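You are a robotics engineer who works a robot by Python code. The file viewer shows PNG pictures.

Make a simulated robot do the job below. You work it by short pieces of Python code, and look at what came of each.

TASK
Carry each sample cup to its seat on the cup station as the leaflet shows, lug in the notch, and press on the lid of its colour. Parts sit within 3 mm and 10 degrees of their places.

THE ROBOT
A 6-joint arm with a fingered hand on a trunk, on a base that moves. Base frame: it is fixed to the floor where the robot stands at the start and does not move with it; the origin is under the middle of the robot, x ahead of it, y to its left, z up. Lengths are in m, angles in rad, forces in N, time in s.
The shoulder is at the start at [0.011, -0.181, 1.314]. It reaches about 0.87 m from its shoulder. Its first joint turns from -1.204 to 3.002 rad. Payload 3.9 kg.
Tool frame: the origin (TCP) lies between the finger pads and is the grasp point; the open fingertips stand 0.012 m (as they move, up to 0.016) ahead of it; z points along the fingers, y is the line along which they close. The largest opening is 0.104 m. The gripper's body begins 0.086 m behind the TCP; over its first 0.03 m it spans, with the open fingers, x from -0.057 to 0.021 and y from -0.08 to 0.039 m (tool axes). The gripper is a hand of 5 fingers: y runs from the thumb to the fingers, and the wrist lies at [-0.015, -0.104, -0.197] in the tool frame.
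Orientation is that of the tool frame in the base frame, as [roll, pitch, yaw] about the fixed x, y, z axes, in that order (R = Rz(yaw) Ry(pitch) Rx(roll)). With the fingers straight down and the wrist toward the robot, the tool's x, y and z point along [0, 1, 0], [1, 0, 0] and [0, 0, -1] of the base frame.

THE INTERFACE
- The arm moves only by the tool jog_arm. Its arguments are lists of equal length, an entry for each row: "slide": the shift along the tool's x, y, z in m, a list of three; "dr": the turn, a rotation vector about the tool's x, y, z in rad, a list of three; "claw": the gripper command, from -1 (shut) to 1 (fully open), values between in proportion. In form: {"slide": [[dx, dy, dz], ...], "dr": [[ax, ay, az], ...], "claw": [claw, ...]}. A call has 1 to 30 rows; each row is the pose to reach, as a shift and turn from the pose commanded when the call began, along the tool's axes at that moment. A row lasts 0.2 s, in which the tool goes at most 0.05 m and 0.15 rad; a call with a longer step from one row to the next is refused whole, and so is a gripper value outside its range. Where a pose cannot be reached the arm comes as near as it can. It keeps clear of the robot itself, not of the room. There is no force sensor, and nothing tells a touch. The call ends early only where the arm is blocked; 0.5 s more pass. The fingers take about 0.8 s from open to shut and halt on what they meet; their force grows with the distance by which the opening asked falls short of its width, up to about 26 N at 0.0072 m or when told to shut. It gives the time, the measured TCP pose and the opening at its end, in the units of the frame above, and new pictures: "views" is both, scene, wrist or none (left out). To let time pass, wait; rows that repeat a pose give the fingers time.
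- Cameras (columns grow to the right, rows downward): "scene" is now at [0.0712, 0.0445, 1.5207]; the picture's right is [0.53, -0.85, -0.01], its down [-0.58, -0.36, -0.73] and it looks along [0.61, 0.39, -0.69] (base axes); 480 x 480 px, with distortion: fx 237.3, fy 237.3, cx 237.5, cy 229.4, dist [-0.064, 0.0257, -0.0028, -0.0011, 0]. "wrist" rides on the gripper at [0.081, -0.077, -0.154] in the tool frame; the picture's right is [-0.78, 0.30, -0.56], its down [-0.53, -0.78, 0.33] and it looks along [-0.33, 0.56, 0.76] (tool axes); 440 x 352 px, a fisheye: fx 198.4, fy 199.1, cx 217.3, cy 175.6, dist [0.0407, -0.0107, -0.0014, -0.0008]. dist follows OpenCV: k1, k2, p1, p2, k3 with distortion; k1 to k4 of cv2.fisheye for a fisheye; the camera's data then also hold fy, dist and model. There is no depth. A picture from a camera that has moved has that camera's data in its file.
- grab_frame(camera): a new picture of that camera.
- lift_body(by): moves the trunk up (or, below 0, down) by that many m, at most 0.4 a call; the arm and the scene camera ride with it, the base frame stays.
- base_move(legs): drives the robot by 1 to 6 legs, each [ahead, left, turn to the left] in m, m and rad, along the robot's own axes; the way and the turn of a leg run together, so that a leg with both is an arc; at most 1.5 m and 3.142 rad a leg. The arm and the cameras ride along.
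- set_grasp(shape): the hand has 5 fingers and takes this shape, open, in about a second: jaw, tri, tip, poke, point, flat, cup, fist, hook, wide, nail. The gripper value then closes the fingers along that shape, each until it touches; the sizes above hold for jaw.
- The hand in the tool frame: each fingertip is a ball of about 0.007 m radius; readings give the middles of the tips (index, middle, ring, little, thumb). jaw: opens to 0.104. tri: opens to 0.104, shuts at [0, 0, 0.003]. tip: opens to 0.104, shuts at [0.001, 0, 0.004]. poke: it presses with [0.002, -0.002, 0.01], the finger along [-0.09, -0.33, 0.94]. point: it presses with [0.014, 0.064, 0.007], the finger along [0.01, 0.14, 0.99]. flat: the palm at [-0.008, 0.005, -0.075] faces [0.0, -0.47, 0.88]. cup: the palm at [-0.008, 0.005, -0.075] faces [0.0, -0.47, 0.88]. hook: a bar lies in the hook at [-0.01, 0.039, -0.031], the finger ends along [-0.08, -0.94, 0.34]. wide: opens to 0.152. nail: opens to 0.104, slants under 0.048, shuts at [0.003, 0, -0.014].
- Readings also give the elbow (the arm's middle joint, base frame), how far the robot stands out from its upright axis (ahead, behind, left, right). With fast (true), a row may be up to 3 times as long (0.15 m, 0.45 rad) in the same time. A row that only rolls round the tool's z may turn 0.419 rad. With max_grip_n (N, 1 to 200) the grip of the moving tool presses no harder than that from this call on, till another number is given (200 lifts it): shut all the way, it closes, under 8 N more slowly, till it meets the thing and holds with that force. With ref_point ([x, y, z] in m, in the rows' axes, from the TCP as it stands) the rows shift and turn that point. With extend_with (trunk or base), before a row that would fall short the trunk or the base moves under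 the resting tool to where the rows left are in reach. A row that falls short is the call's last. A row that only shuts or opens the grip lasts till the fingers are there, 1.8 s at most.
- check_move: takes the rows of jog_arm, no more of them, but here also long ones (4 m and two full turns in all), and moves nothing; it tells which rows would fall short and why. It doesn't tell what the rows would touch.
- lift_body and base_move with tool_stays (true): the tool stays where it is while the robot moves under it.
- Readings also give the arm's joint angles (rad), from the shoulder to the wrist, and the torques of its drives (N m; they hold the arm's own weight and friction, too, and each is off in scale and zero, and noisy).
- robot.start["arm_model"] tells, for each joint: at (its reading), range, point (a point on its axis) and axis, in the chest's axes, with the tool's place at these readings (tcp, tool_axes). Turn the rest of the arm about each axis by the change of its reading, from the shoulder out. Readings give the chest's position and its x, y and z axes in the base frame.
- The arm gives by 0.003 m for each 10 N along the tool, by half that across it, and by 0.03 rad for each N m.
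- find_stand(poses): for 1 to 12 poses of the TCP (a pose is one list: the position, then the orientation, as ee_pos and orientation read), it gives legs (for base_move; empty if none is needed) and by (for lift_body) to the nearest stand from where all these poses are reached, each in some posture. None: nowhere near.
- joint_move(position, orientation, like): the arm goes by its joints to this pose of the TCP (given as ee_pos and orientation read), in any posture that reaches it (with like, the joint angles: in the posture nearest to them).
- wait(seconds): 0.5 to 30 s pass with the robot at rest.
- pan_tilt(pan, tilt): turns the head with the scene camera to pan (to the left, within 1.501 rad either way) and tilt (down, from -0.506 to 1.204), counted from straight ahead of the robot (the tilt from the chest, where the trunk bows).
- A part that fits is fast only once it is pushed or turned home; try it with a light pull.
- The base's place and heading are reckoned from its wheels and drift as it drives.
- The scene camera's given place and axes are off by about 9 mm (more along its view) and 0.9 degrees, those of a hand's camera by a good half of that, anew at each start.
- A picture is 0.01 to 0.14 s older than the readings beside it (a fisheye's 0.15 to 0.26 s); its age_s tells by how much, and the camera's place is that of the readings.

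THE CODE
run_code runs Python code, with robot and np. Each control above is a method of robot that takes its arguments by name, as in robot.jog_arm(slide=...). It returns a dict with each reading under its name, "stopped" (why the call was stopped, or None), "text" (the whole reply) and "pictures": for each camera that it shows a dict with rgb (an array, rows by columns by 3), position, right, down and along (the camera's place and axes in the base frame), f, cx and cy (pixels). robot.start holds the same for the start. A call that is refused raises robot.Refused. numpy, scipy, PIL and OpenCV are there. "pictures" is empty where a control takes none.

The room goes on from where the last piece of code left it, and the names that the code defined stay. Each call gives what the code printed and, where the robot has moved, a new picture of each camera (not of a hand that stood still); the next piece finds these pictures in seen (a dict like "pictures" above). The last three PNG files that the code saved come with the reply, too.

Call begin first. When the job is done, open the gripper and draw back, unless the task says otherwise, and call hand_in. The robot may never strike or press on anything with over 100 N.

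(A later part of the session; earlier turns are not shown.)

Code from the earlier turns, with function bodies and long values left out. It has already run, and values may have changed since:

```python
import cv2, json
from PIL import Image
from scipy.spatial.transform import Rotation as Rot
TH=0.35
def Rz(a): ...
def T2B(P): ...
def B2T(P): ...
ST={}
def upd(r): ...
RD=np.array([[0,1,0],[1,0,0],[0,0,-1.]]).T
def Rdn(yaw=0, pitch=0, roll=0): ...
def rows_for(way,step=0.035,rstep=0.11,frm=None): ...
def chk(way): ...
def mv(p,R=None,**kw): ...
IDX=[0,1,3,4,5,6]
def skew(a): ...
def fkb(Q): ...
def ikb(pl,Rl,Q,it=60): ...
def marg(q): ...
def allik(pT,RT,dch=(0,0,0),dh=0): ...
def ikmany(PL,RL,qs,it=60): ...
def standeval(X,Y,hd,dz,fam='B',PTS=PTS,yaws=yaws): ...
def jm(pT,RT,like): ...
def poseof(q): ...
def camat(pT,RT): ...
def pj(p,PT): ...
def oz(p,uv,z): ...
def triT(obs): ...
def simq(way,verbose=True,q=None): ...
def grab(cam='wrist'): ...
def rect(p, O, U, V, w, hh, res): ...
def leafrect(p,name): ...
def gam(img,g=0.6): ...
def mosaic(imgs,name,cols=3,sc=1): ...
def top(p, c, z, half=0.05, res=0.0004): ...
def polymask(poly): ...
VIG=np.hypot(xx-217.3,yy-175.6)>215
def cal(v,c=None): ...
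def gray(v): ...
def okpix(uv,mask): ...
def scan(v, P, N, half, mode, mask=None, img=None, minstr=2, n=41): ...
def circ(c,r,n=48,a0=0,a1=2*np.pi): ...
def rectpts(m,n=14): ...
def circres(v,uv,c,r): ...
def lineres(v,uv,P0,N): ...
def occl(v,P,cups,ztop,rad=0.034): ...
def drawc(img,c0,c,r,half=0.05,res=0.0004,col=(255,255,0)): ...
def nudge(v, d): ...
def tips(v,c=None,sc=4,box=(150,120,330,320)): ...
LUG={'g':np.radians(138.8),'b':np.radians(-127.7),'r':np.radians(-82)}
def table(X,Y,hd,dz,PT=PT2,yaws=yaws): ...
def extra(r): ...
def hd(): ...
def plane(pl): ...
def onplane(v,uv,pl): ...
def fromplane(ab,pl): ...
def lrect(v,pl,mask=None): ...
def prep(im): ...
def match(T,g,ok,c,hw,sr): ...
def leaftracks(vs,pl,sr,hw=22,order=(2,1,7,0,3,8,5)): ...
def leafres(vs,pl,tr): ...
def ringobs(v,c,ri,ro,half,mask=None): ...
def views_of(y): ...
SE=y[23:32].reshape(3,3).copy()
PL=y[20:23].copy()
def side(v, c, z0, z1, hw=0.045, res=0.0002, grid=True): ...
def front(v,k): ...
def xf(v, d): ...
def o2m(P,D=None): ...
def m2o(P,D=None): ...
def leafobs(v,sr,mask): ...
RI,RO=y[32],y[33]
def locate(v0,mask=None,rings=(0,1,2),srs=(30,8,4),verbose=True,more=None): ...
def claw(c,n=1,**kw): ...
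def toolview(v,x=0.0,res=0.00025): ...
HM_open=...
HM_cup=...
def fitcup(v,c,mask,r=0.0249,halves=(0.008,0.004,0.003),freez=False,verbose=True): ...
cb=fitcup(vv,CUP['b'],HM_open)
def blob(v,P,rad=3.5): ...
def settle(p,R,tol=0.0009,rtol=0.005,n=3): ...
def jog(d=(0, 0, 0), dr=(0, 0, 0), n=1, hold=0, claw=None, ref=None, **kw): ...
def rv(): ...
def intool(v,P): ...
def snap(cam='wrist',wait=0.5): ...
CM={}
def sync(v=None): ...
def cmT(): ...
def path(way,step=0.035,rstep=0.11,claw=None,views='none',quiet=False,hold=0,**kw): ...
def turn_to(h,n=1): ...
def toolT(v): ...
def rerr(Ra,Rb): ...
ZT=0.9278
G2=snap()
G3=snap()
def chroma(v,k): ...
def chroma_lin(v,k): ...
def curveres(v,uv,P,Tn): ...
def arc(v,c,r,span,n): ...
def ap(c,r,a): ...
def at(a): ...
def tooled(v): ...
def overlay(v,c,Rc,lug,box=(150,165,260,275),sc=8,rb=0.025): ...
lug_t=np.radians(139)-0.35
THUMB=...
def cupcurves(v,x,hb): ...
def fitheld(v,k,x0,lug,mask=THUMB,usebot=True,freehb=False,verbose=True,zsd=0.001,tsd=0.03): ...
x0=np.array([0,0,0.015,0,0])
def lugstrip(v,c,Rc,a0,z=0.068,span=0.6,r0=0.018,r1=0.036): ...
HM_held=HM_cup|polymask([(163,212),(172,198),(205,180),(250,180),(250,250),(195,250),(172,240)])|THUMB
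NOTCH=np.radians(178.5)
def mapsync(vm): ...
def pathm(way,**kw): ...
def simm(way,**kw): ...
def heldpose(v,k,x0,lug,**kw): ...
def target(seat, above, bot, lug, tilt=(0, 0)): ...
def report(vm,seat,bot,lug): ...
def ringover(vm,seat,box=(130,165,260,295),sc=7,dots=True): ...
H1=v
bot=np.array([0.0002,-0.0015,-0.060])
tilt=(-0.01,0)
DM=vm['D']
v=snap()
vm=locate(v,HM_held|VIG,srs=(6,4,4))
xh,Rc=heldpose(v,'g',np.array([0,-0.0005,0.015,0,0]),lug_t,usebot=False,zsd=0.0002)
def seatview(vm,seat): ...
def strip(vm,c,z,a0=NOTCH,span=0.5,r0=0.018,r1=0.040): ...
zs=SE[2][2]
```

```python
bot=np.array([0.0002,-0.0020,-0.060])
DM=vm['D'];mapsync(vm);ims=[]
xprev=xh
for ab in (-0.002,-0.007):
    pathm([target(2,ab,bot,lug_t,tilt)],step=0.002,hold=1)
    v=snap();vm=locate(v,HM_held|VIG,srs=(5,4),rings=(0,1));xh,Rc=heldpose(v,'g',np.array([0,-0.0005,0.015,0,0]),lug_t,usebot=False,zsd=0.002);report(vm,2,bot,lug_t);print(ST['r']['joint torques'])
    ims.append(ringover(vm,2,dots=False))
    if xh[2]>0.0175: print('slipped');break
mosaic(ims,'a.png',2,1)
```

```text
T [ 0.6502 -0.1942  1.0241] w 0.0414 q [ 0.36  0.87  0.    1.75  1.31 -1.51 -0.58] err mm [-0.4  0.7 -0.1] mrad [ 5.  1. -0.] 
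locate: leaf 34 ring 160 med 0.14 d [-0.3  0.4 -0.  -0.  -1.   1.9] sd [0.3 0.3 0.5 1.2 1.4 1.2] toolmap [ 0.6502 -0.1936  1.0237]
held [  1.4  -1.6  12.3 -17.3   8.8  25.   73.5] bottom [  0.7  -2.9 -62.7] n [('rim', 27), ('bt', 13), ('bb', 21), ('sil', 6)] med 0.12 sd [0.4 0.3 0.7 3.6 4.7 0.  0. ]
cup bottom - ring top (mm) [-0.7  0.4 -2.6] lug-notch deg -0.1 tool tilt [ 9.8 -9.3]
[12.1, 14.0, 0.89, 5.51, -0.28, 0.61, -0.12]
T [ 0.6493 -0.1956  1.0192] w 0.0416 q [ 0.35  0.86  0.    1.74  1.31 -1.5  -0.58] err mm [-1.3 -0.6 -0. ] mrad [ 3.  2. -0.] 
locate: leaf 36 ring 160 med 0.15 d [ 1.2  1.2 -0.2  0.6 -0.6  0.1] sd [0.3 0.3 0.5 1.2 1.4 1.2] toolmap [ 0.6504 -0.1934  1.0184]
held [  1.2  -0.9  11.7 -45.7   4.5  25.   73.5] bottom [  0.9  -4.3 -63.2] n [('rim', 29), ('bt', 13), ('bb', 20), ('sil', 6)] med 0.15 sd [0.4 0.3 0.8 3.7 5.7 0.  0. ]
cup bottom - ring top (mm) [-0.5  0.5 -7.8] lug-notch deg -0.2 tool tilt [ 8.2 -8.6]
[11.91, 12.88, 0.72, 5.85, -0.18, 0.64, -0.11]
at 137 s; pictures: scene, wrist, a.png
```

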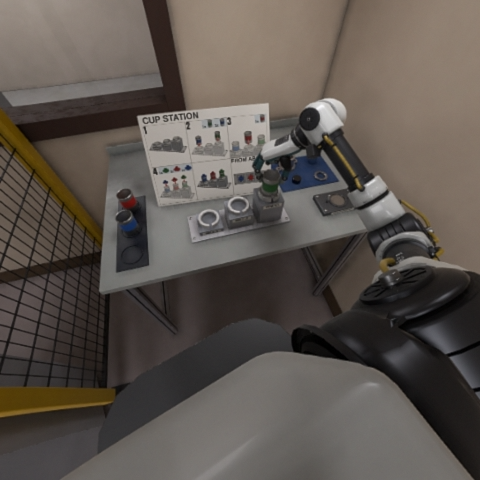

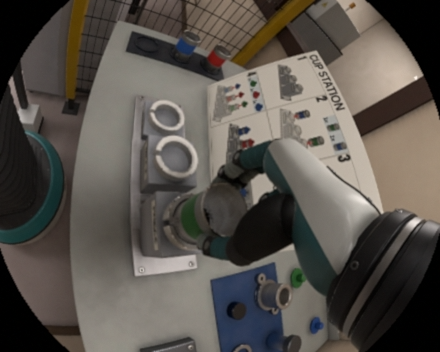

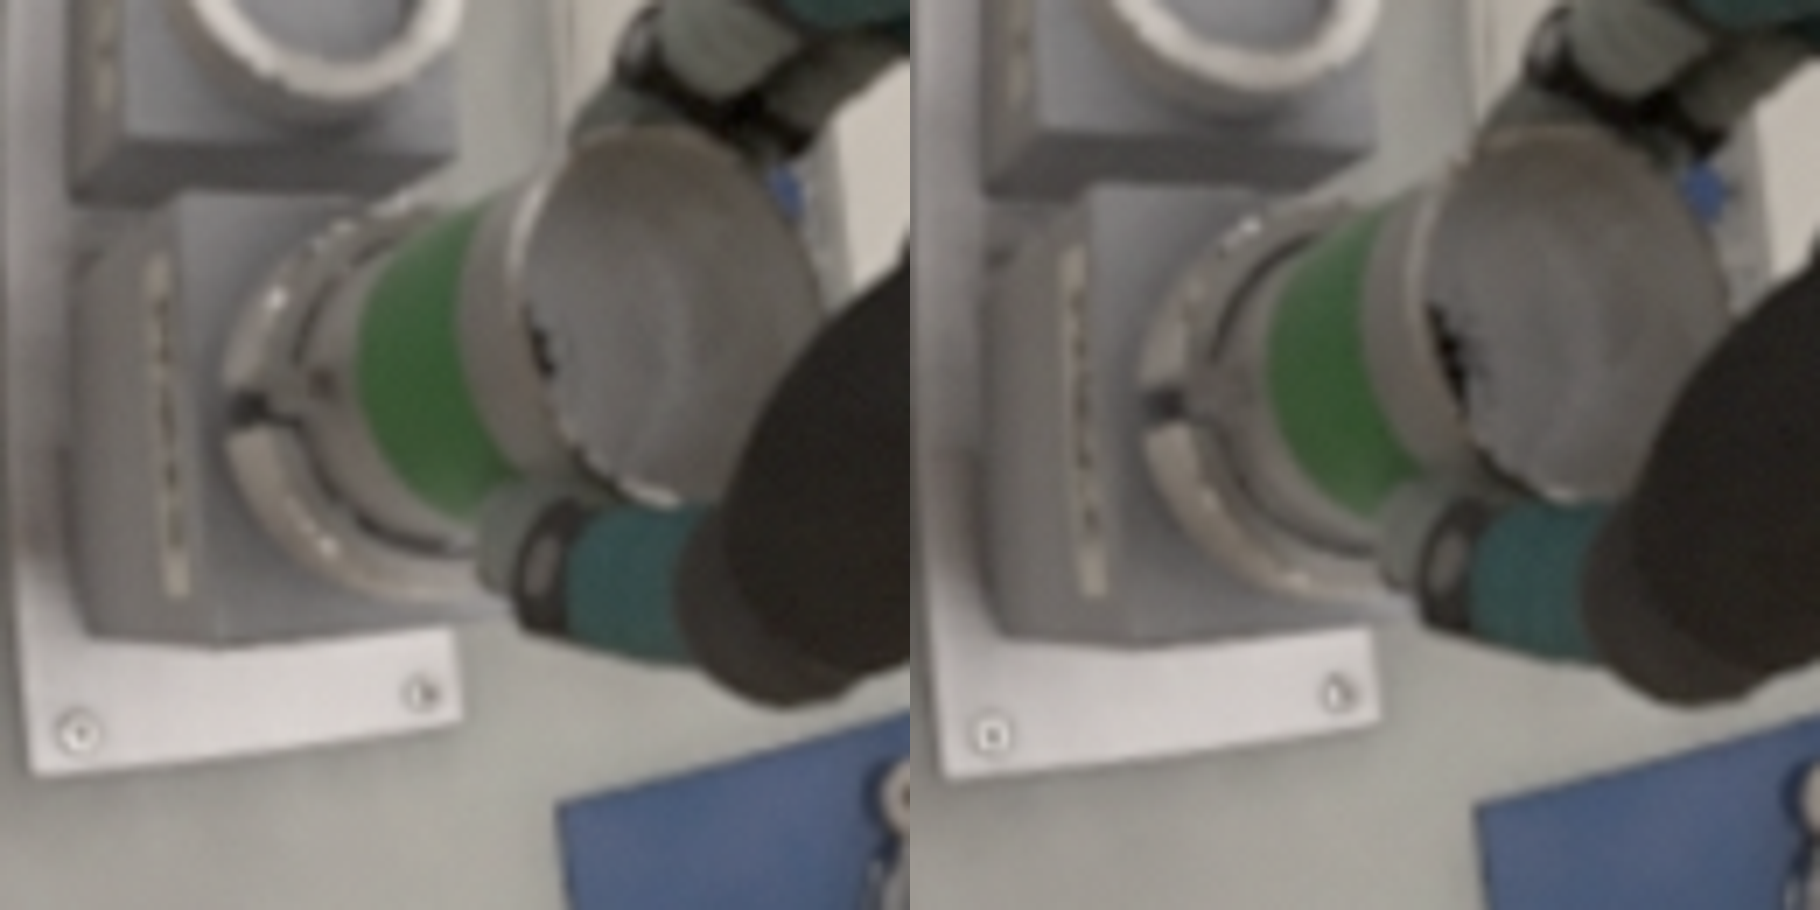

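```python
ims=[]
for ab in (-0.012,-0.015,-0.0175):
    pathm([target(2,ab,bot,lug_t,tilt)],step=0.002,hold=1)
    v=snap();vm=locate(v,HM_held|VIG,srs=(5,4),rings=(0,1));xh,Rc=heldpose(v,'g',np.array([0,-0.0005,0.015,0,0]),lug_t,usebot=False,zsd=0.0005);report(vm,2,bot,lug_t);print(ST['r']['joint torques'])
    ims.append(ringover(vm,2,dots=False,sc=4.5 and 5))
mosaic(ims,'a.png',3,0.9)
```

```text
T [ 0.6513 -0.1925  1.012 ] w 0.0416 q [ 0.35  0.85  0.    1.74  1.3  -1.5  -0.59] err mm [ 0.7  2.5 -2.2] mrad [ 3.  3. -1.] 
locate: leaf 36 ring 160 med 0.16 d [ 0.1  0.2  0.1  0.8 -0.9  0.1] sd [0.3 0.3 0.5 1.2 1.3 1.1] toolmap [ 0.651  -0.1929  1.0129]
held [ -0.1  -0.   14.7 -42.1  -8.8  25.   73.5] bottom [  0.6  -3.2 -60.3] n [('rim', 29), ('bt', 14), ('bb', 20), ('sil', 6)] med 0.19 sd [0.3 0.2 0.4 4.  5.8 0.  0. ]
cup bottom - ring top (mm) [  0.1   1.  -13.4] lug-notch deg -0.2 tool tilt [ 8.4 -8.3]
[12.2, 13.02, 0.71, 5.93, -0.16, 0.65, -0.1]
T [ 0.6508 -0.1951  1.0096] w 0.0416 q [ 0.34  0.85  0.    1.74  1.29 -1.49 -0.6 ] err mm [ 0.2 -0.1 -1.6] mrad [2. 1. 1.] 
locate: leaf 36 ring 160 med 0.15 d [-0.8  2.1  0.   1.   0.1  1.8] sd [0.3 0.3 0.4 1.2 1.3 1.1] toolmap [ 0.6506 -0.1931  1.0102]
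held [  0.1  -0.4  14.7 -45.1  -6.6  25.   73.5] bottom [  0.6  -3.8 -60.2] n [('rim', 28), ('bt', 14), ('bb', 20), ('sil', 7)] med 0.15 sd [0.3 0.2 0.4 3.5 5.3 0.  0. ]
cup bottom - ring top (mm) [ -0.2   0.9 -16.1] lug-notch deg -0.2 tool tilt [ 7.5 -8.9]
[11.93, 13.91, 0.67, 5.53, -0.16, 0.69, -0.16]
T [ 0.6512 -0.1934  1.0085] w 0.0413 q [ 0.34  0.85  0.    1.74  1.29 -1.49 -0.6 ] err mm [ 0.6  1.6 -0.2] mrad [2. 1. 1.] 
locate: leaf 36 ring 160 med 0.13 d [-1.   0.7 -0.3  0.  -0.1  1.5] sd [0.3 0.3 0.4 1.2 1.3 1.1] toolmap [ 0.6502 -0.1934  1.008 ]
held [  0.1  -0.4  14.7 -44.2  -1.5  25.   73.5] bottom [  0.2  -3.7 -60.3] n [('rim', 27), ('bt', 13), ('bb', 20), ('sil', 7)] med 0.16 sd [0.3 0.2 0.4 3.4 5.2 0.  0. ]
cup bottom - ring top (mm) [ -0.6   0.6 -18.3] lug-notch deg -0.2 tool tilt [ 7.6 -9.3]
[12.26, 12.83, 0.69, 5.84, -0.14, 0.58, -0.1]
at 141 s; pictures: scene, wrist, a.png
```

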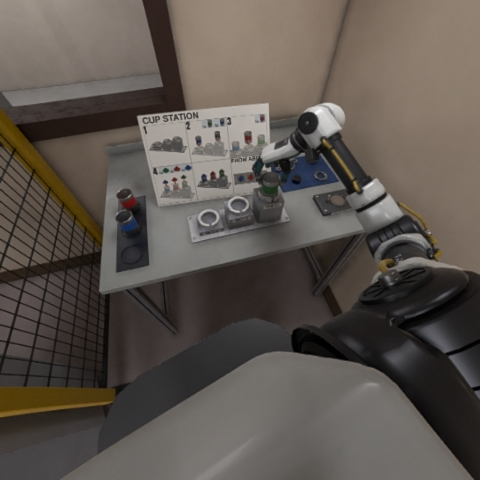

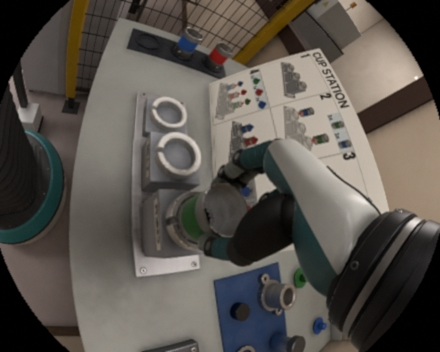

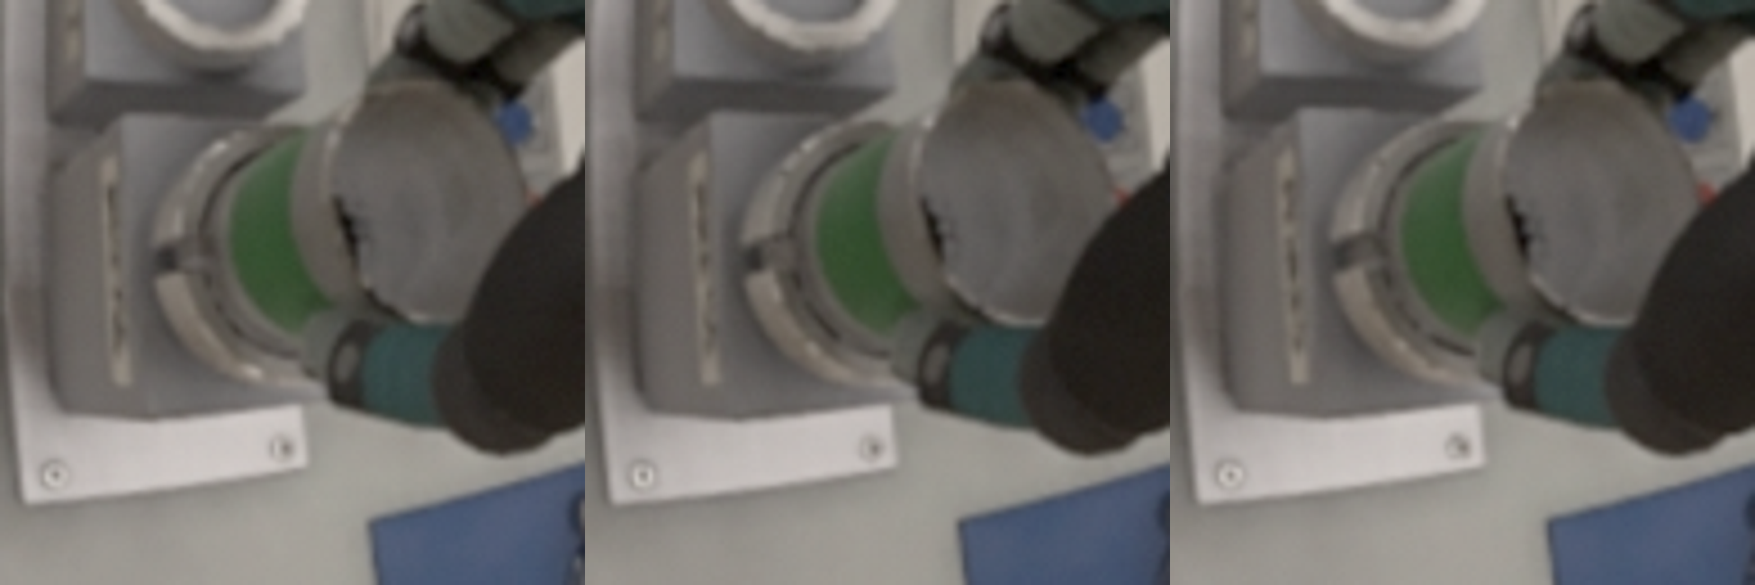

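```python
def torq(n=4):
    return np.mean([upd(robot.wait(seconds=0.5))['joint torques'] for _ in range(n)],0)
def Fz(dt):
    # estimate of the outer force on the TCP (table frame) from a torque change
    p,R,P,A=fkb(ST['q'][None]);J=np.cross(A[0],p[0]-P[0]);F=np.linalg.lstsq(J[:3],-dt[IDX][:3],rcond=None)[0]
    jz=J@(ST['cR'].T@[0,0,1.]);return B2T(ST['cR']@F),-(jz@dt[IDX])/(jz@jz)
t0=torq();ims=[]
for ab in (-0.019,-0.0205,-0.022):
    pathm([target(2,ab,bot,lug_t,tilt)],step=0.002,hold=1)
    v=snap();vm=locate(v,HM_held|VIG,srs=(5,4),rings=(0,1));xh,Rc=heldpose(v,'g',np.array([0,-0.0005,0.015,0,0]),lug_t,usebot=False,zsd=0.0005);report(vm,2,bot,lug_t)
    dt=torq()-t0;F=Fz(dt);print(np.round(dt,2),F)
    ims.append(ringover(vm,2,dots=False,sc=5))
    if F[1]>3: break
mosaic(ims,'a.png',3,0.9)
```

```text
T [ 0.6511 -0.1942  1.007 ] w 0.0417 q [ 0.34  0.84  0.    1.73  1.29 -1.49 -0.6 ] err mm [ 0.5  0.7 -0.2] mrad [2. 1. 1.] 
locate: leaf 36 ring 160 med 0.16 d [-0.1  0.8  0.6  1.8 -1.2  1.2] sd [0.3 0.3 0.5 1.2 1.3 1.1] toolmap [ 0.6509 -0.1932  1.0077]
held [  0.   -0.7  14.7 -31.1 -10.7  25.   73.5] bottom [  0.8  -3.  -60.2] n [('rim', 26), ('bt', 15), ('bb', 20), ('sil', 6)] med 0.15 sd [0.3 0.2 0.4 3.4 5.4 0.  0. ]
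cup bottom - ring top (mm) [  0.1   0.7 -18.5] lug-notch deg -0.2 tool tilt [ 8.5 -7.9]
[-1.03 -0.46 -0.02 -0.4   0.1  -0.29 -0.01] (array([ 0.4431, -0.1766,  1.9657]), np.float64(2.1940656858670113))
T [ 0.6512 -0.1939  1.0065] w 0.0414 q [ 0.34  0.84  0.    1.73  1.28 -1.49 -0.61] err mm [0.6 1.  0.8] mrad [ 3. -0. -1.] 
locate: leaf 36 ring 160 med 0.15 d [-0.1  0.9  0.6  1.8 -1.1  1.3] sd [0.3 0.3 0.5 1.2 1.3 1.1] toolmap [ 0.6511 -0.193   1.0073]
held [  0.4  -1.   14.8 -29.9   2.   25.   73.5] bottom [  0.3  -3.2 -60.2] n [('rim', 26), ('bt', 14), ('bb', 20), ('sil', 6)] med 0.16 sd [0.3 0.2 0.4 3.6 5.8 0.  0. ]
cup bottom - ring top (mm) [  0.3   0.9 -19. ] lug-notch deg -0.2 tool tilt [ 7.8 -7.9]
[-1.83 -1.45 -0.09 -1.03  0.07 -0.36 -0.04] (array([-2.0724, -1.0762,  5.4572]), np.float64(4.484110120544898))
at 149 s; pictures: scene, wrist, a.png
```

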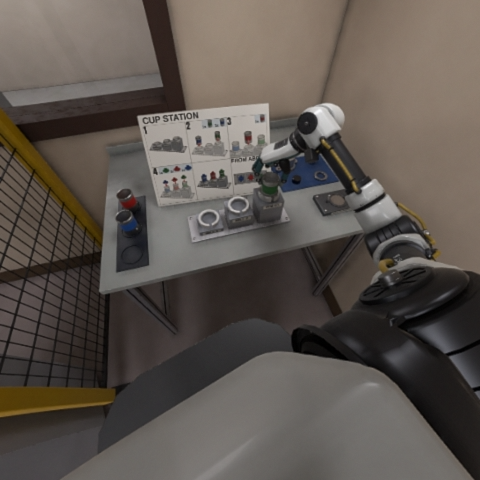

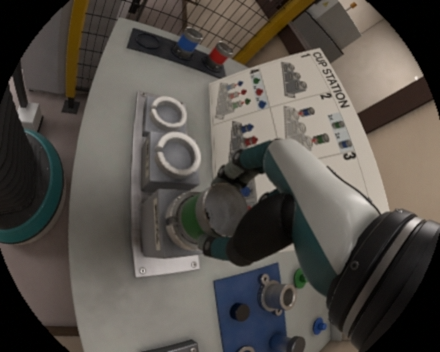

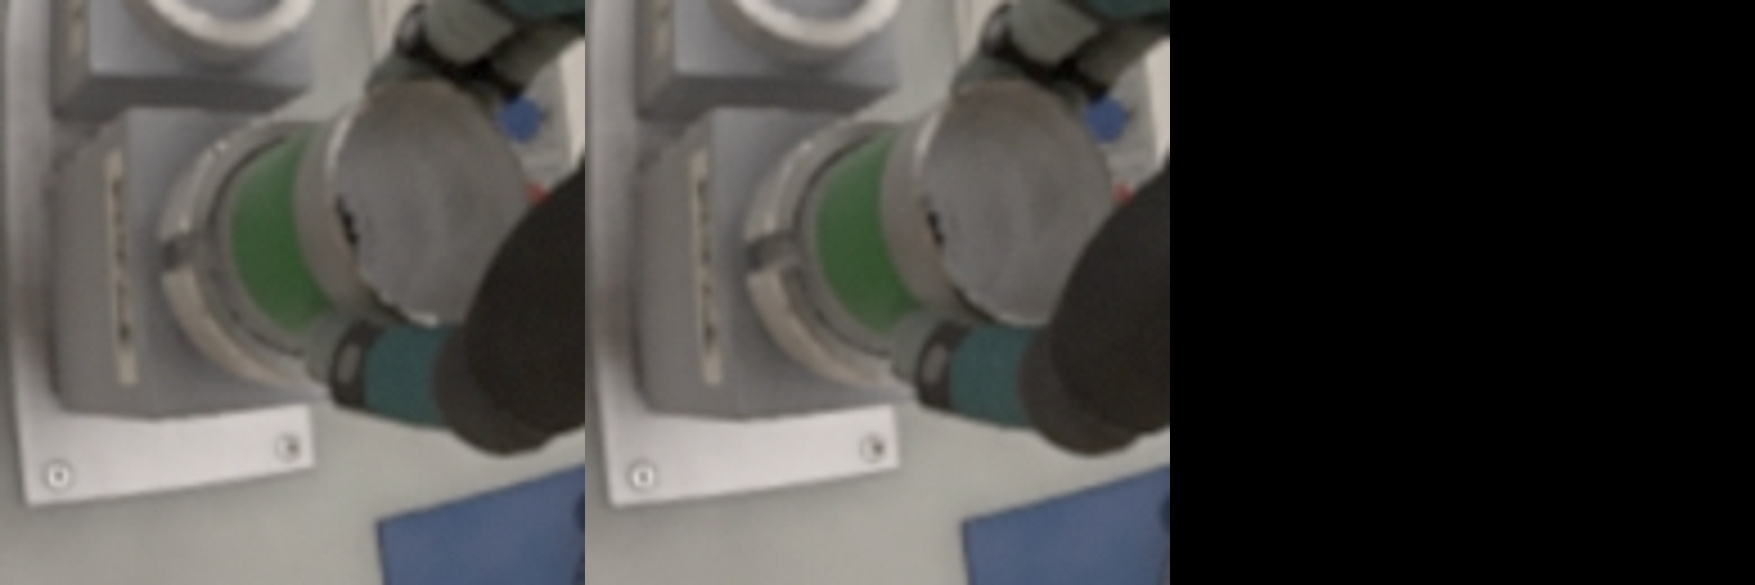

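```python
pathm([target(2,-0.0225,bot,lug_t,tilt)],step=0.002,hold=1)
v=snap();vm=locate(v,HM_held|VIG,srs=(5,4),rings=(0,1));xh,Rc=heldpose(v,'g',np.array([0,-0.0005,0.015,0,0]),lug_t,usebot=False,zsd=0.0005);report(vm,2,bot,lug_t);print(Fz(torq()-t0))
pathm([target(2,-0.0185,bot,lug_t,tilt)],step=0.002,hold=1)
def open_slow(c0,c1,n=5):
    cs=list(map(float,np.linspace(c0,c1,n)))+[float(c1)];ST['claw']=c1
    r=upd(robot.jog_arm(slide=[[0,0,0]]*len(cs),dr=[[0,0,0]]*len(cs),claw=cs));print('w',r['width'],extra(r))
open_slow(-0.15,0.45)
R1=snap()
p,R=cmT();path([(p+[0,0,0.05],R)],step=0.012)
R2=snap();vm=locate(R2,HM_held|VIG,srs=(5,4),rings=(0,1))
mosaic([gam(v['rgb'],0.7)[160:310,120:270] for v in (R1,R2)],'a.png',2,5)
```

```text
T [ 0.651  -0.1937  1.0068] w 0.0422 q [ 0.34  0.84  0.    1.73  1.28 -1.49 -0.61] err mm [0.4 1.3 3.1] mrad [ 2. -2. -1.] 
locate: leaf 36 ring 160 med 0.14 d [-0.2  0.7 -0.5 -1.  -0.4  0.8] sd [0.3 0.3 0.4 1.2 1.3 1.1] toolmap [ 0.6511 -0.193   1.0066]
held [  0.2  -1.1  14.9 -28.5  -1.9  25.   73.5] bottom [  0.3  -3.2 -60.1] n [('rim', 29), ('bt', 15), ('bb', 20), ('sil', 6)] med 0.17 sd [0.3 0.2 0.4 3.4 5.5 0.  0. ]
cup bottom - ring top (mm) [  0.4   0.9 -19.6] lug-notch deg -0.2 tool tilt [ 5.5 -8.9]
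(array([ 0.1547, -1.6939,  7.3758]), np.float64(7.455645169504696))
T [ 0.651  -0.194   1.0073] w 0.0422 q [ 0.34  0.84  0.    1.73  1.29 -1.49 -0.6 ] err mm [ 0.4  1.  -0.4] mrad [ 3.  0. -1.] 
w 0.0764 []
T [ 0.649  -0.1924  1.0575] w 0.0764 q [ 0.41  0.9   0.    1.78  1.35 -1.56 -0.52] err mm [-1.6  2.6 -0.2] mrad [ 3.  0. -1.] 
locate: leaf 29 ring 160 med 0.14 d [ 0.4  0.2  0.7  0.7 -0.9  0.5] sd [0.4 0.3 0.5 1.4 1.5 1.2] toolmap [ 0.6501 -0.1927  1.0577]
at 158 s; pictures: scene, wrist, a.png
```

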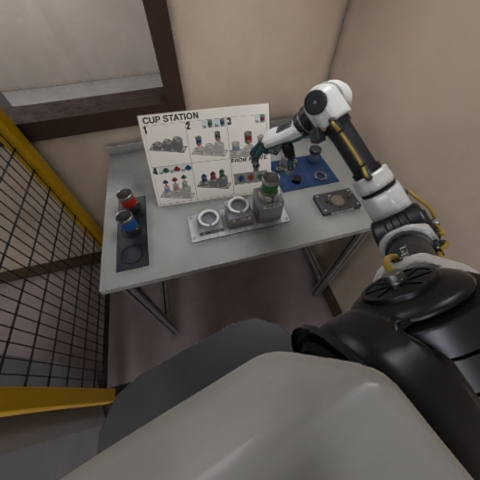

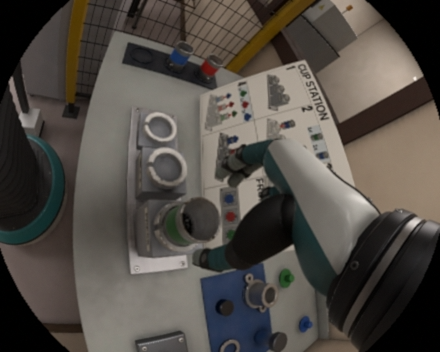

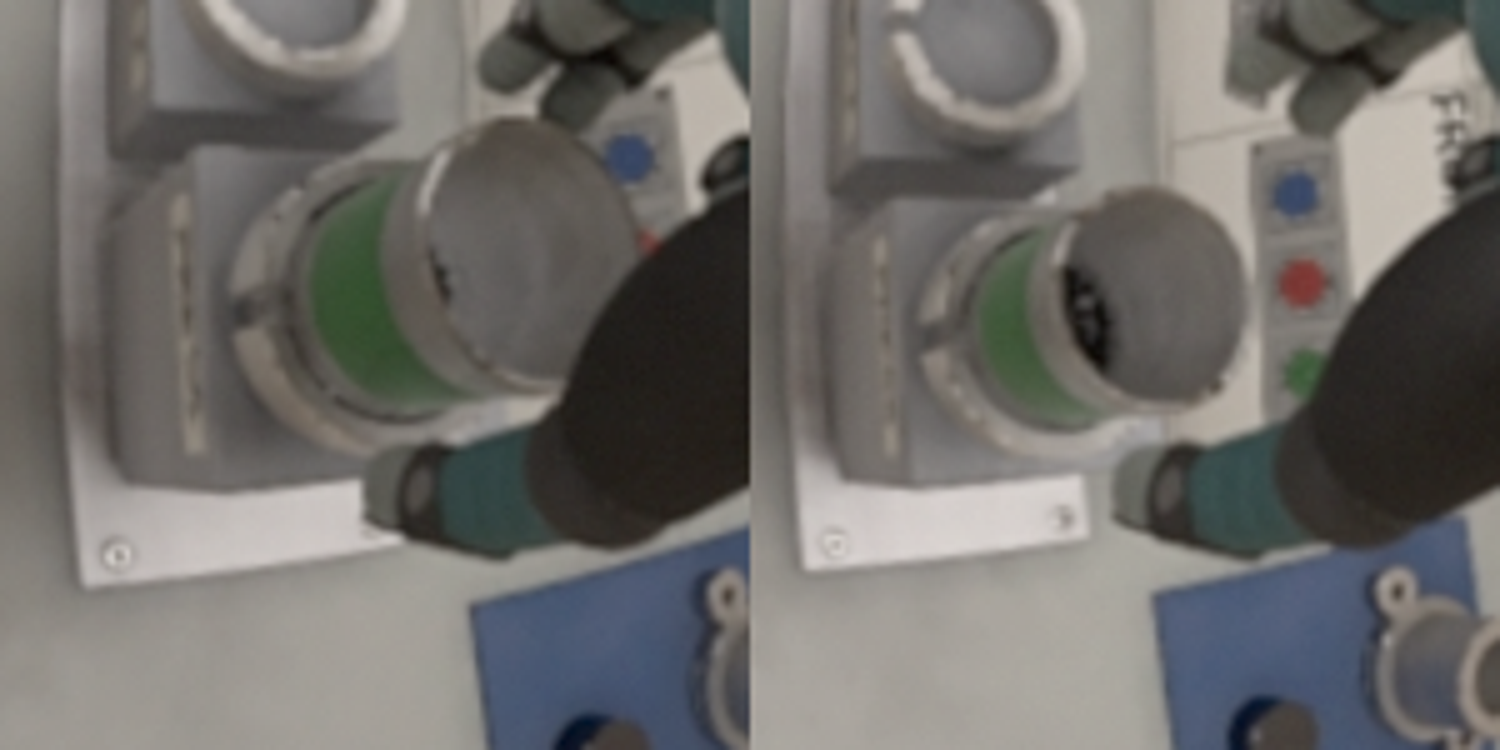

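```python
def seg(a,b,r,n): return [np.r_[np.array(a)+(np.array(b)-np.array(a))*t,r] for t in np.linspace(0,1,n)]
def handpts(op=0.076):
    h=op/2+0.007;H=[]
    for x_ in(0.009,-0.009): H+=seg([x_,h,0.004],[x_,h+0.02,-0.035],0.009,4)+seg([x_,h+0.02,-0.035],[x_,0.035,-0.08],0.011,4)
    H+=seg([0,-h,0.003],[0,-h-0.006,-0.05],0.010,5)+seg([0,-h-0.006,-0.05],[0,-0.03,-0.10],0.016,4)
    for x_ in(-0.027,-0.045): H+=seg([x_,0.03,-0.033],[x_,0.0,-0.037],0.009,3)+seg([x_,0.03,-0.033],[x_,0.033,-0.08],0.011,4)
    for x_ in(0.005,-0.018,-0.041): H+=seg([x_,0.025,-0.09],[x_,-0.05,-0.125],0.018,5)
    H+=seg([-0.015,-0.055,-0.13],[-0.015,-0.104,-0.197],0.04,4)+seg([0.081,-0.077,-0.154],[0.085,-0.09,-0.175],0.027,2)
    return np.array(H)
OBS={'green':('cyl',SE[2][:2],0.027,1.024),'blue':('cyl',[0.717,0.263],0.027,0.93),'red':('cyl',[0.817,0.261],0.027,0.93)}
for k in range(3): OBS['seat%d'%k]=('cyl',SE[k][:2],0.05,SE[k][2])
LO_,LU_,LV_=plane(PL);LN_=np.cross(LU_,LV_)
def clearance(S,skip=()):
    X=S[:,:3];r=S[:,3];out={}
    for k,o in OBS.items():
        if k in skip: continue
        dr=np.maximum(np.hypot(*(X[:,:2]-o[1]).T)-o[2],0);dz=np.maximum(X[:,2]-o[3],0);out[k]=(np.hypot(dr,dz)-r).min()
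    a=(X-LO_)@LU_;b=(X-LO_)@LV_;n=(X-LO_)@LN_
    out['leaf']=(np.sqrt((a-np.clip(a,-0.162,0.26))**2+(b-np.clip(b,-0.154,0.146))**2+n**2)-r).min()
    out['table']=(np.hypot(np.maximum(0.51-X[:,0],0),np.maximum(X[:,2]-0.851,0))-r).min()
    out['wallR']=(X[:,1]+0.645+0.026*(X[:,0]-0.55)-r).min();out['wallB']=(1.18-X[:,0]-r).min();out['fence']=(0.62-X[:,1]-r).min()
    return out
def armspheres(q,cp=None,cR=None,op=0.076):
    cp=ST['cp'] if cp is None else cp;cR=ST['cR'] if cR is None else cR
    p,R,P,A=fkb(q[None]);f=lambda X:o2m(B2T(X@cR.T+cp));P=P[0]
    S=np.array(seg(P[1],P[2],0.065,6)+seg(P[2],P[3],0.06,3)+seg(P[3],P[4],0.05,6)+seg(P[4],P[5],0.06,2))
    H=handpts(op);H=np.c_[H[:,:3]@R[0].T+p[0],H[:,3]];S=np.r_[S,H];return np.c_[f(S[:,:3]),S[:,3]]
def simq(way,verbose=True,q=None,skip=(),op=0.076):
    ps,Rs=rows_for([(np.array(a,float),b) for a,b in way],0.025,0.1); q=(ST['q'] if q is None else q).copy()[None]; worst=0;mm=9;cl={};j2=9;dq=0
    for p,R in zip(ps,Rs):
        qp=q;q,e,P=ikb(ST['cR'].T@(p-ST['cp']),ST['cR'].T@R,q,10); worst=max(worst,e[0]); mm=min(mm,marg(q[0]));j2=min(j2,q[0,1]);dq=max(dq,np.abs(q-qp).max())
        for k,d in clearance(armspheres(q[0],op=op),skip).items(): cl[k]=min(cl.get(k,9),d)
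    P=B2T(P[0]@ST['cR'].T+ST['cp'])
    if verbose: print('q',np.round(q[0],2),'worst',round(worst,4),'margin',round(mm,2),'j2min',round(j2,2),'dq',round(dq,2),'elbow',np.round(P[2],2),'near',{k:round(float(d),3) for k,d in cl.items() if d<0.05})
    return q[0],worst,mm
def simturn(h):
    b=np.r_[ST['r']['robot x, y, heading'][:2],0];cl={}
    for a in np.linspace(0,h-hd(),15):
        for k,d in clearance(armspheres(ST['q'],b+Rz(a)@(ST['cp']-b),Rz(a)@ST['cR'])).items(): cl[k]=min(cl.get(k,9),d)
    print('turn near',{k:round(float(d),3) for k,d in cl.items() if d<0.08});return min(cl.values())
w=[([0.65,-0.19,1.08],Rdn(1.0)),([0.65,-0.05,1.06],Rdn(0.8))];simq(w);path(w)
assert simturn(0.82)>0.03
turn_to(0.82)
w=[([0.73,0.30,0.99],Rdn(1.55))];simq(w);simq(w+[([0.717,0.26,0.945],Rdn(1.55)),([0.717,0.26,0.913],Rdn(1.55))])
```

```text
q [ 0.5   0.32  0.    1.97  0.68 -1.82 -0.26] worst 0.0 margin 0.18 j2min 0.32 dq 0.13 elbow [ 0.35 -0.16  1.05] near {'green': 0.037}
T [ 0.6489 -0.0476  1.0588] w 0.0764 q [ 0.5   0.31  0.    1.98  0.66 -1.84 -0.25] err mm [-1.1  2.4 -1.2] mrad [-2.  3. -2.] 
turn near {}
turn None [] base [0.1032 0.0791 0.    ] 0.819 tcp [0.6251 0.2792 1.0588]
q [ 0.7   0.36  0.    1.35  0.76 -1.58 -0.7 ] worst 0.0 margin 0.23 j2min 0.34 dq 0.13 elbow [0.48 0.05 1.1 ] near {'blue': 0.047}
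q [ 0.51  0.41  0.    1.39  0.84 -1.44 -0.76] worst 0.0 margin 0.23 j2min 0.34 dq 0.13 elbow [ 0.46 -0.    1.06] near {'blue': 0.008, 'red': 0.027, 'table': 0.049}
at 162 s; pictures: scene, wrist
```

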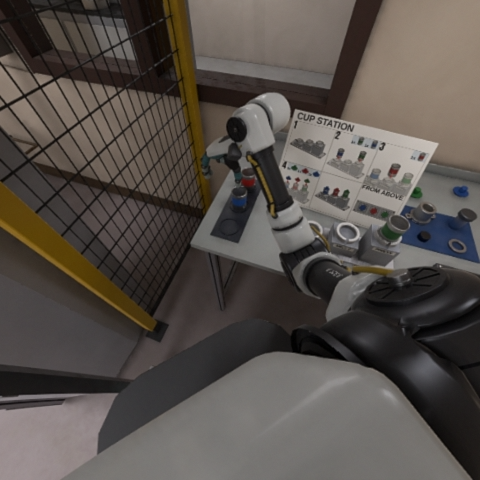

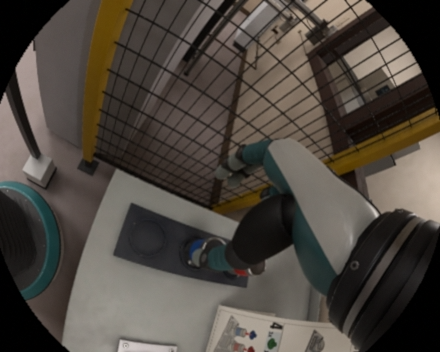

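```python
Rb=Rdn(1.7)
w=[([0.717,0.26,0.98],Rb)];simq(w+[([0.717,0.26,0.913],Rb)]);path(w,hold=1)
def centre(k,c,Rt,z):
    v=snap();sync(v);c=fitcup(cal(v),c,HM_open|VIG);path([(np.r_[c[:2],z],Rt)],step=0.015,hold=1)
    v=snap();c=fitcup(cal(v),c,HM_open|VIG,halves=(0.004,0.003));print('cup in tool',intool(v,c),'rot',rerr(toolT(v)[1],Rt));return v,c
v,c=centre('b',cb,Rb,0.945)
xh,Rc=fitheld(tooled(v),'b',np.array([0,0,ZT-0.945,0,0]),0,mask=HM_open,usebot=False,zsd=0.0003,tsd=0.003)
mosaic([overlay(tooled(v),xh[:3],Rc,LUG['b']-1.7)],'a.png',1,1)
```

```text
q [ 0.56  0.42  0.    1.3   0.9  -1.5  -0.93] worst 0.0 margin 0.25 j2min 0.38 dq 0.14 elbow [0.47 0.01 1.07] near {'blue': 0.008, 'red': 0.027, 'table': 0.049}
T [0.7173 0.2601 0.98  ] w 0.0764 q [ 0.61  0.45  0.    1.44  0.92 -1.64 -0.79] err mm [ 0.3  0.1 -0. ] mrad [-2.  3. -4.] 
cup [0.7158 0.2612 0.9278] n 60 med 0.15
T [0.7148 0.2608 0.9439] w 0.0764 q [ 0.57  0.43  0.    1.4   0.9  -1.57 -0.86] err mm [-1.  -0.4 -1.1] mrad [ 2. -4.  4.] 
cup [0.7158 0.2609 0.9278] n 46 med 0.27
cup in tool [-0.0005 -0.0002  0.0155] rot [ 0.0002 -0.0039  0.0041]
held [  0.5  -1.1 -17.    1.9  -2.6  25.   73.5] bottom [  0.7  -0.9 -92. ] n [('rim', 47), ('bt', 25), ('bb', 25), ('sil', 9), ('sil', 7)] med 0.17 sd [0.1 0.1 0.3 2.4 2.3 0.  0. ]
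at 165 s; pictures: scene, wrist, a.png
```

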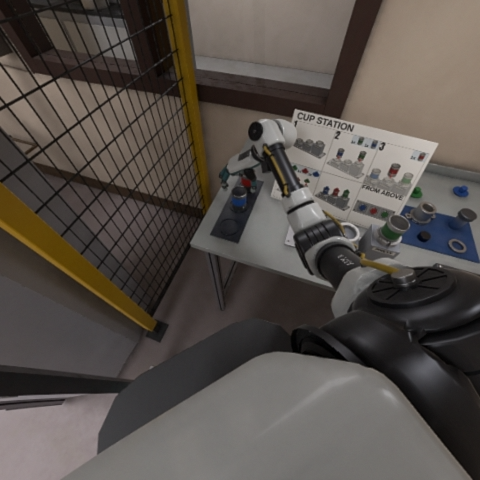

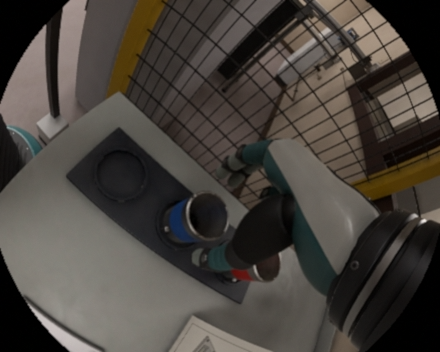

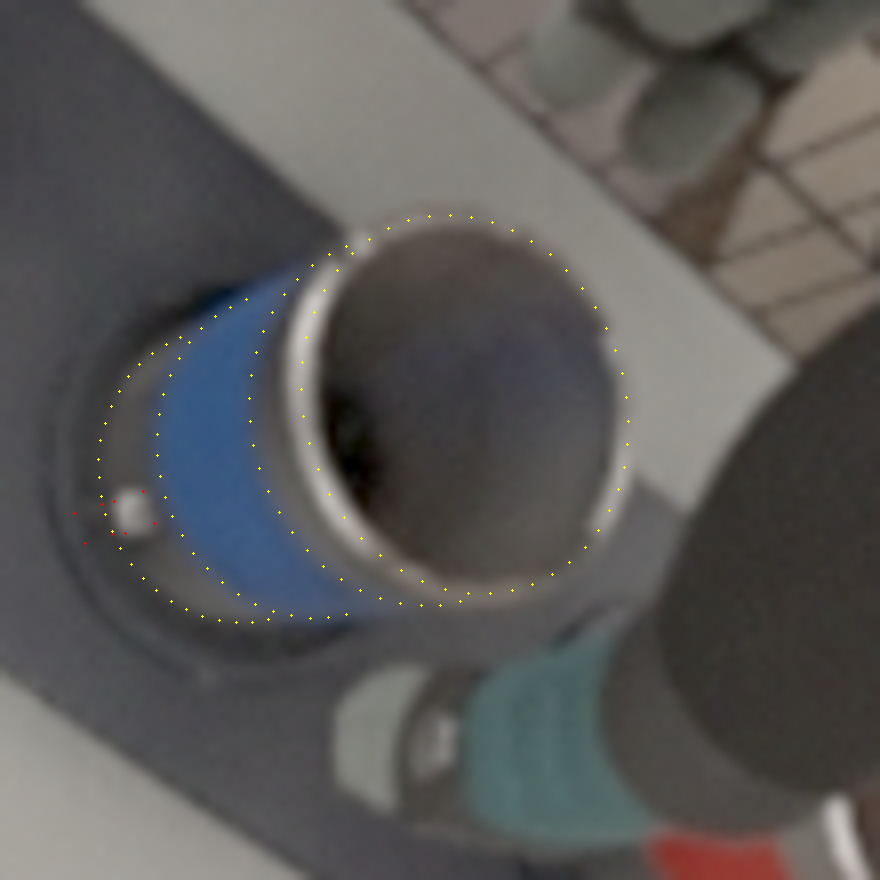

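```python
sync(v);path([(np.r_[c[:2],0.913],Rb)],step=0.01,hold=1)
x0=np.array([0,-0.0005,0.015,0,0]);lug_b=LUG['b']-1.7
B0=snap();heldpose(B0,'b',x0,lug_b,usebot=False,zsd=0.0003)
claw(0.15);claw(-1,max_grip_n=7);claw(-1,max_grip_n=20)
B1=snap();heldpose(B1,'b',x0,lug_b,usebot=False,zsd=0.0003)
del OBS['blue']
p,R=cmT();path([(p+[0,0,0.03],R)],step=0.008)
w=[(p+[0,0,0.06],R),([0.66,0.20,0.99],Rdn(1.4))];simq(w);path(w,step=0.02);B2=snap()
xh,Rc=heldpose(B2,'b',x0,lug_b,zsd=0.0003)
mosaic([gam(v['rgb'])[150:280,150:280] for v in (B0,B1,B2)],'a.png',3,4.5)
mosaic([lugstrip(tooled(B2),xh[:3],Rc,lug_b,z) for z in (0.072,0.056)],'b.png',2,1)
```

```text
T [0.7154 0.2623 0.9161] w 0.0764 q [ 0.56  0.41  0.    1.33  0.89 -1.51 -0.92] err mm [-0.4  1.4  3.1] mrad [ 2. -4.  4.] 
held [ -0.3   0.5  15.2  -2.8 -19.6  25.   73.5] bottom [  1.2   0.3 -59.8] n [('rim', 35), ('bt', 18), ('bb', 21), ('sil', 10)] med 0.17 sd [0.2 0.1 0.3 3.4 4.2 0.  0. ]
w 0.0583 tips [[0.0094, 0.0365, 0.0037], [-0.0093, 0.0364, 0.0048], [-0.0253, -0.0067, -0.0549], [-0.0375, -0.0079, -0.0625], [-0.0001, -0.0362, 0.0027]] [] 
w 0.045 tips [[0.0088, 0.0287, 0.0041], [-0.0092, 0.0301, 0.0041], [-0.0246, -0.0063, -0.0585], [-0.036, -0.0083, -0.0644], [0.0004, -0.0311, 0.0026]] [] 
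w 0.0422 tips [[0.0085, 0.0272, 0.0053], [-0.009, 0.0287, 0.0043], [-0.0253, -0.0062, -0.0649], [-0.0361, -0.0074, -0.0701], [0.0004, -0.0298, 0.0036]] [] 
held [ -0.8  -0.4  15.    6.3 -22.5  25.   73.5] bottom [  0.9   0.1 -60. ] n [('rim', 32), ('bt', 17), ('bb', 21), ('sil', 9)] med 0.16 sd [0.2 0.1 0.3 3.6 4.4 0.  0. ]
T [0.7156 0.2603 0.9447] w 0.0408 q [ 0.57  0.43  0.    1.4   0.91 -1.57 -0.86] err mm [-0.1 -0.6  1.7] mrad [ 2. -4.  4.] 
q [ 0.22  0.68  0.    1.96  0.96 -1.45 -0.27] worst 0.0 margin 0.39 j2min 0.44 dq 0.15 elbow [ 0.46 -0.12  1.07] near {}
T [0.6611 0.2005 0.9921] w 0.0407 q [ 0.23  0.67  0.    1.96  0.95 -1.47 -0.26] err mm [1.1 0.5 2.1] mrad [ 2.  1. -1.] 
held [ -0.8  -0.4  15.1  -4.4 -18.2  25.   73.5] bottom [  0.6  -0.7 -59.9] n [('rim', 26), ('bt', 18), ('bb', 21), ('sil', 9), ('bot', 11)] med 0.14 sd [0.2 0.1 0.3 3.4 3.4 0.  0. ]
at 175 s; pictures: scene, wrist, a.png, b.png
```

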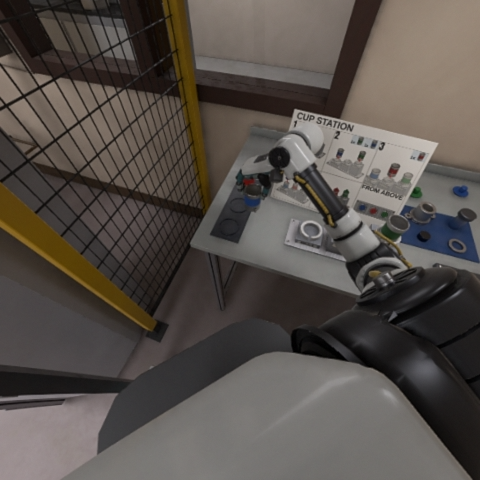

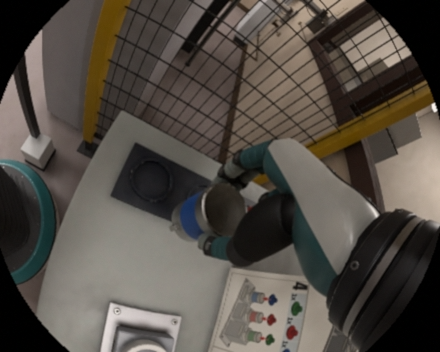

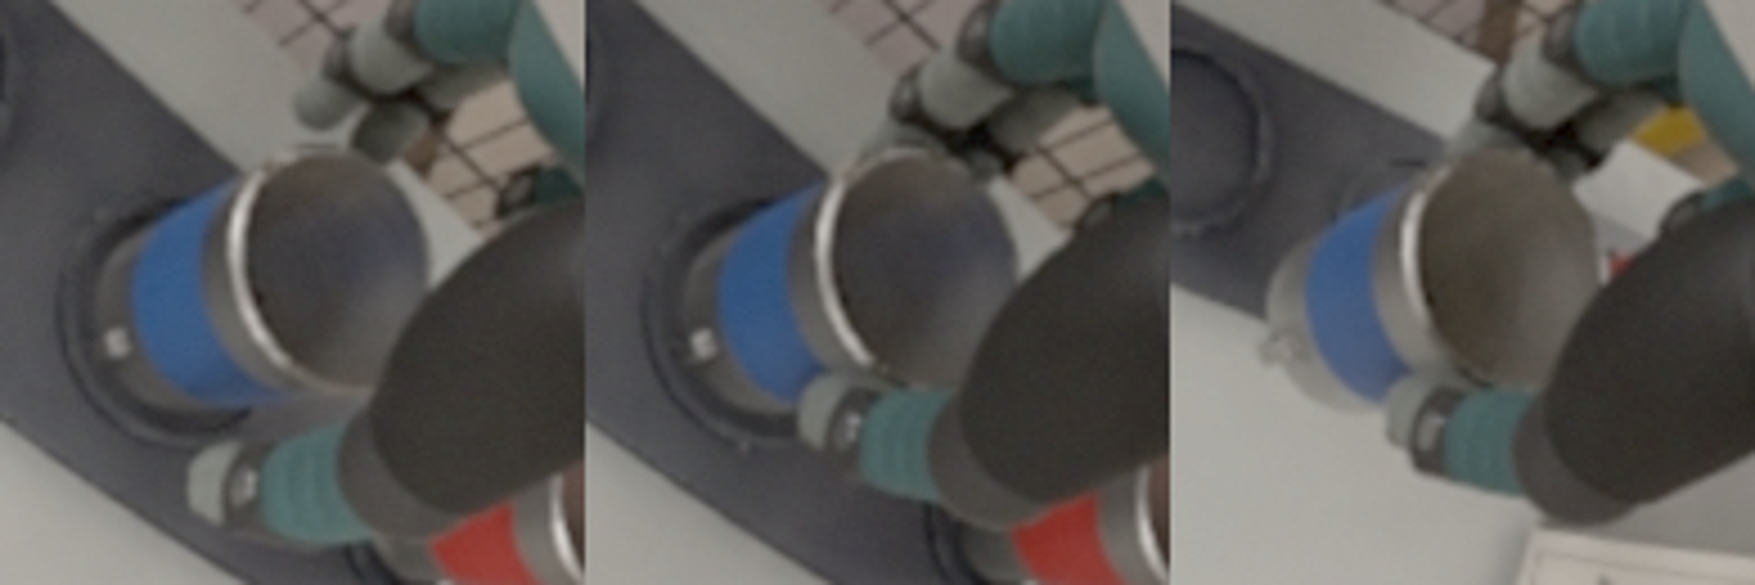

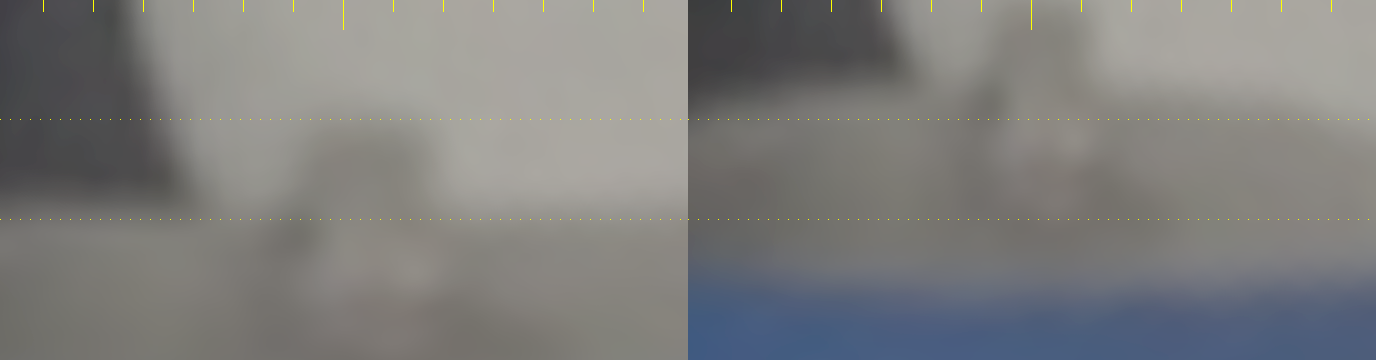

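```python
lug_b=np.radians(136.9);bot=np.array([0.0001,-0.0007,-0.060]);tilt=(0,0)
w=[([0.63,0.29,1.02],Rdn(1.25))];simq(w);path(w,step=0.025)
assert simturn(0.35)>0.02
turn_to(0.35)
HM_g=polymask([(150,215),(175,190),(215,190),(215,260),(160,260)])
v=snap();vm=locate(v,HM_held|VIG,rings=(1,));DM=vm['D'];mapsync(vm)
w=[target(0,0.04,bot,lug_b),target(0,0.015,bot,lug_b)];simm(w+[target(0,-0.02,bot,lug_b)],op=0.076);pathm(w,step=0.02,rstep=0.08,hold=1)
v=snap();vm=locate(v,HM_held|VIG,srs=(8,4,4),rings=(0,1));xh,Rc=heldpose(v,'b',x0,lug_b,usebot=False,zsd=0.0003);report(vm,0,bot,lug_b)
Image.fromarray(ringover(vm,0)).save('a.png')
```

```text
q [ 0.44  0.22  0.    1.93  0.48 -1.72 -0.23] worst 0.0 margin 0.28 j2min 0.22 dq 0.12 elbow [0.41 0.03 1.03] near {}
T [0.6311 0.2893 1.0214] w 0.0402 q [ 0.44  0.22  0.    1.93  0.47 -1.74 -0.23] err mm [ 1.1 -0.7  1.4] mrad [-1. -1. -5.] 
turn near {}
turn None [] base [0.1043 0.077  0.    ] 0.344 tcp [0.6694 0.0271 1.0214]
locate: leaf 12 ring 80 med 0.19 d [ 0.6  3.2 -0.1  1.2 -0.4  3.3] sd [0.3 0.4 0.4 1.4 1.7 1.7] toolmap [0.6701 0.0301 1.0224]
q [ 0.24  0.26  0.    1.88  0.46 -1.48 -0.25] worst 0.0 margin 0.32 j2min 0.26 dq 0.07 elbow [ 0.3  -0.13  1.01] near {'seat0': 0.027, 'seat1': 0.018}
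T [0.6568 0.0035 0.9701] w 0.0396 q [ 0.29  0.27  0.    1.95  0.48 -1.59 -0.2 ] err mm [ 0.7 -0.4 -0.7] mrad [0. 3. 3.] 
locate: leaf 20 ring 80 med 0.15 d [-0.4  2.9  0.2  1.  -1.4  3.7] sd [0.2 0.3 0.4 1.4 1.6 1.6] toolmap [0.6563 0.0062 0.9705]
held [ -0.9   0.5  15.1 -30.9  -9.1  25.   73.5] bottom [ -0.2  -1.8 -59.9] n [('rim', 28), ('bt', 16), ('bb', 21), ('sil', 9)] med 0.18 sd [0.2 0.2 0.3 4.1 5.9 0.  0. ]
cup bottom - ring top (mm) [-0.7 -0.7 14.6] lug-notch deg 0.2 tool tilt [ 2.8 -2.4]
at 180 s; pictures: scene, wrist, a.png
```

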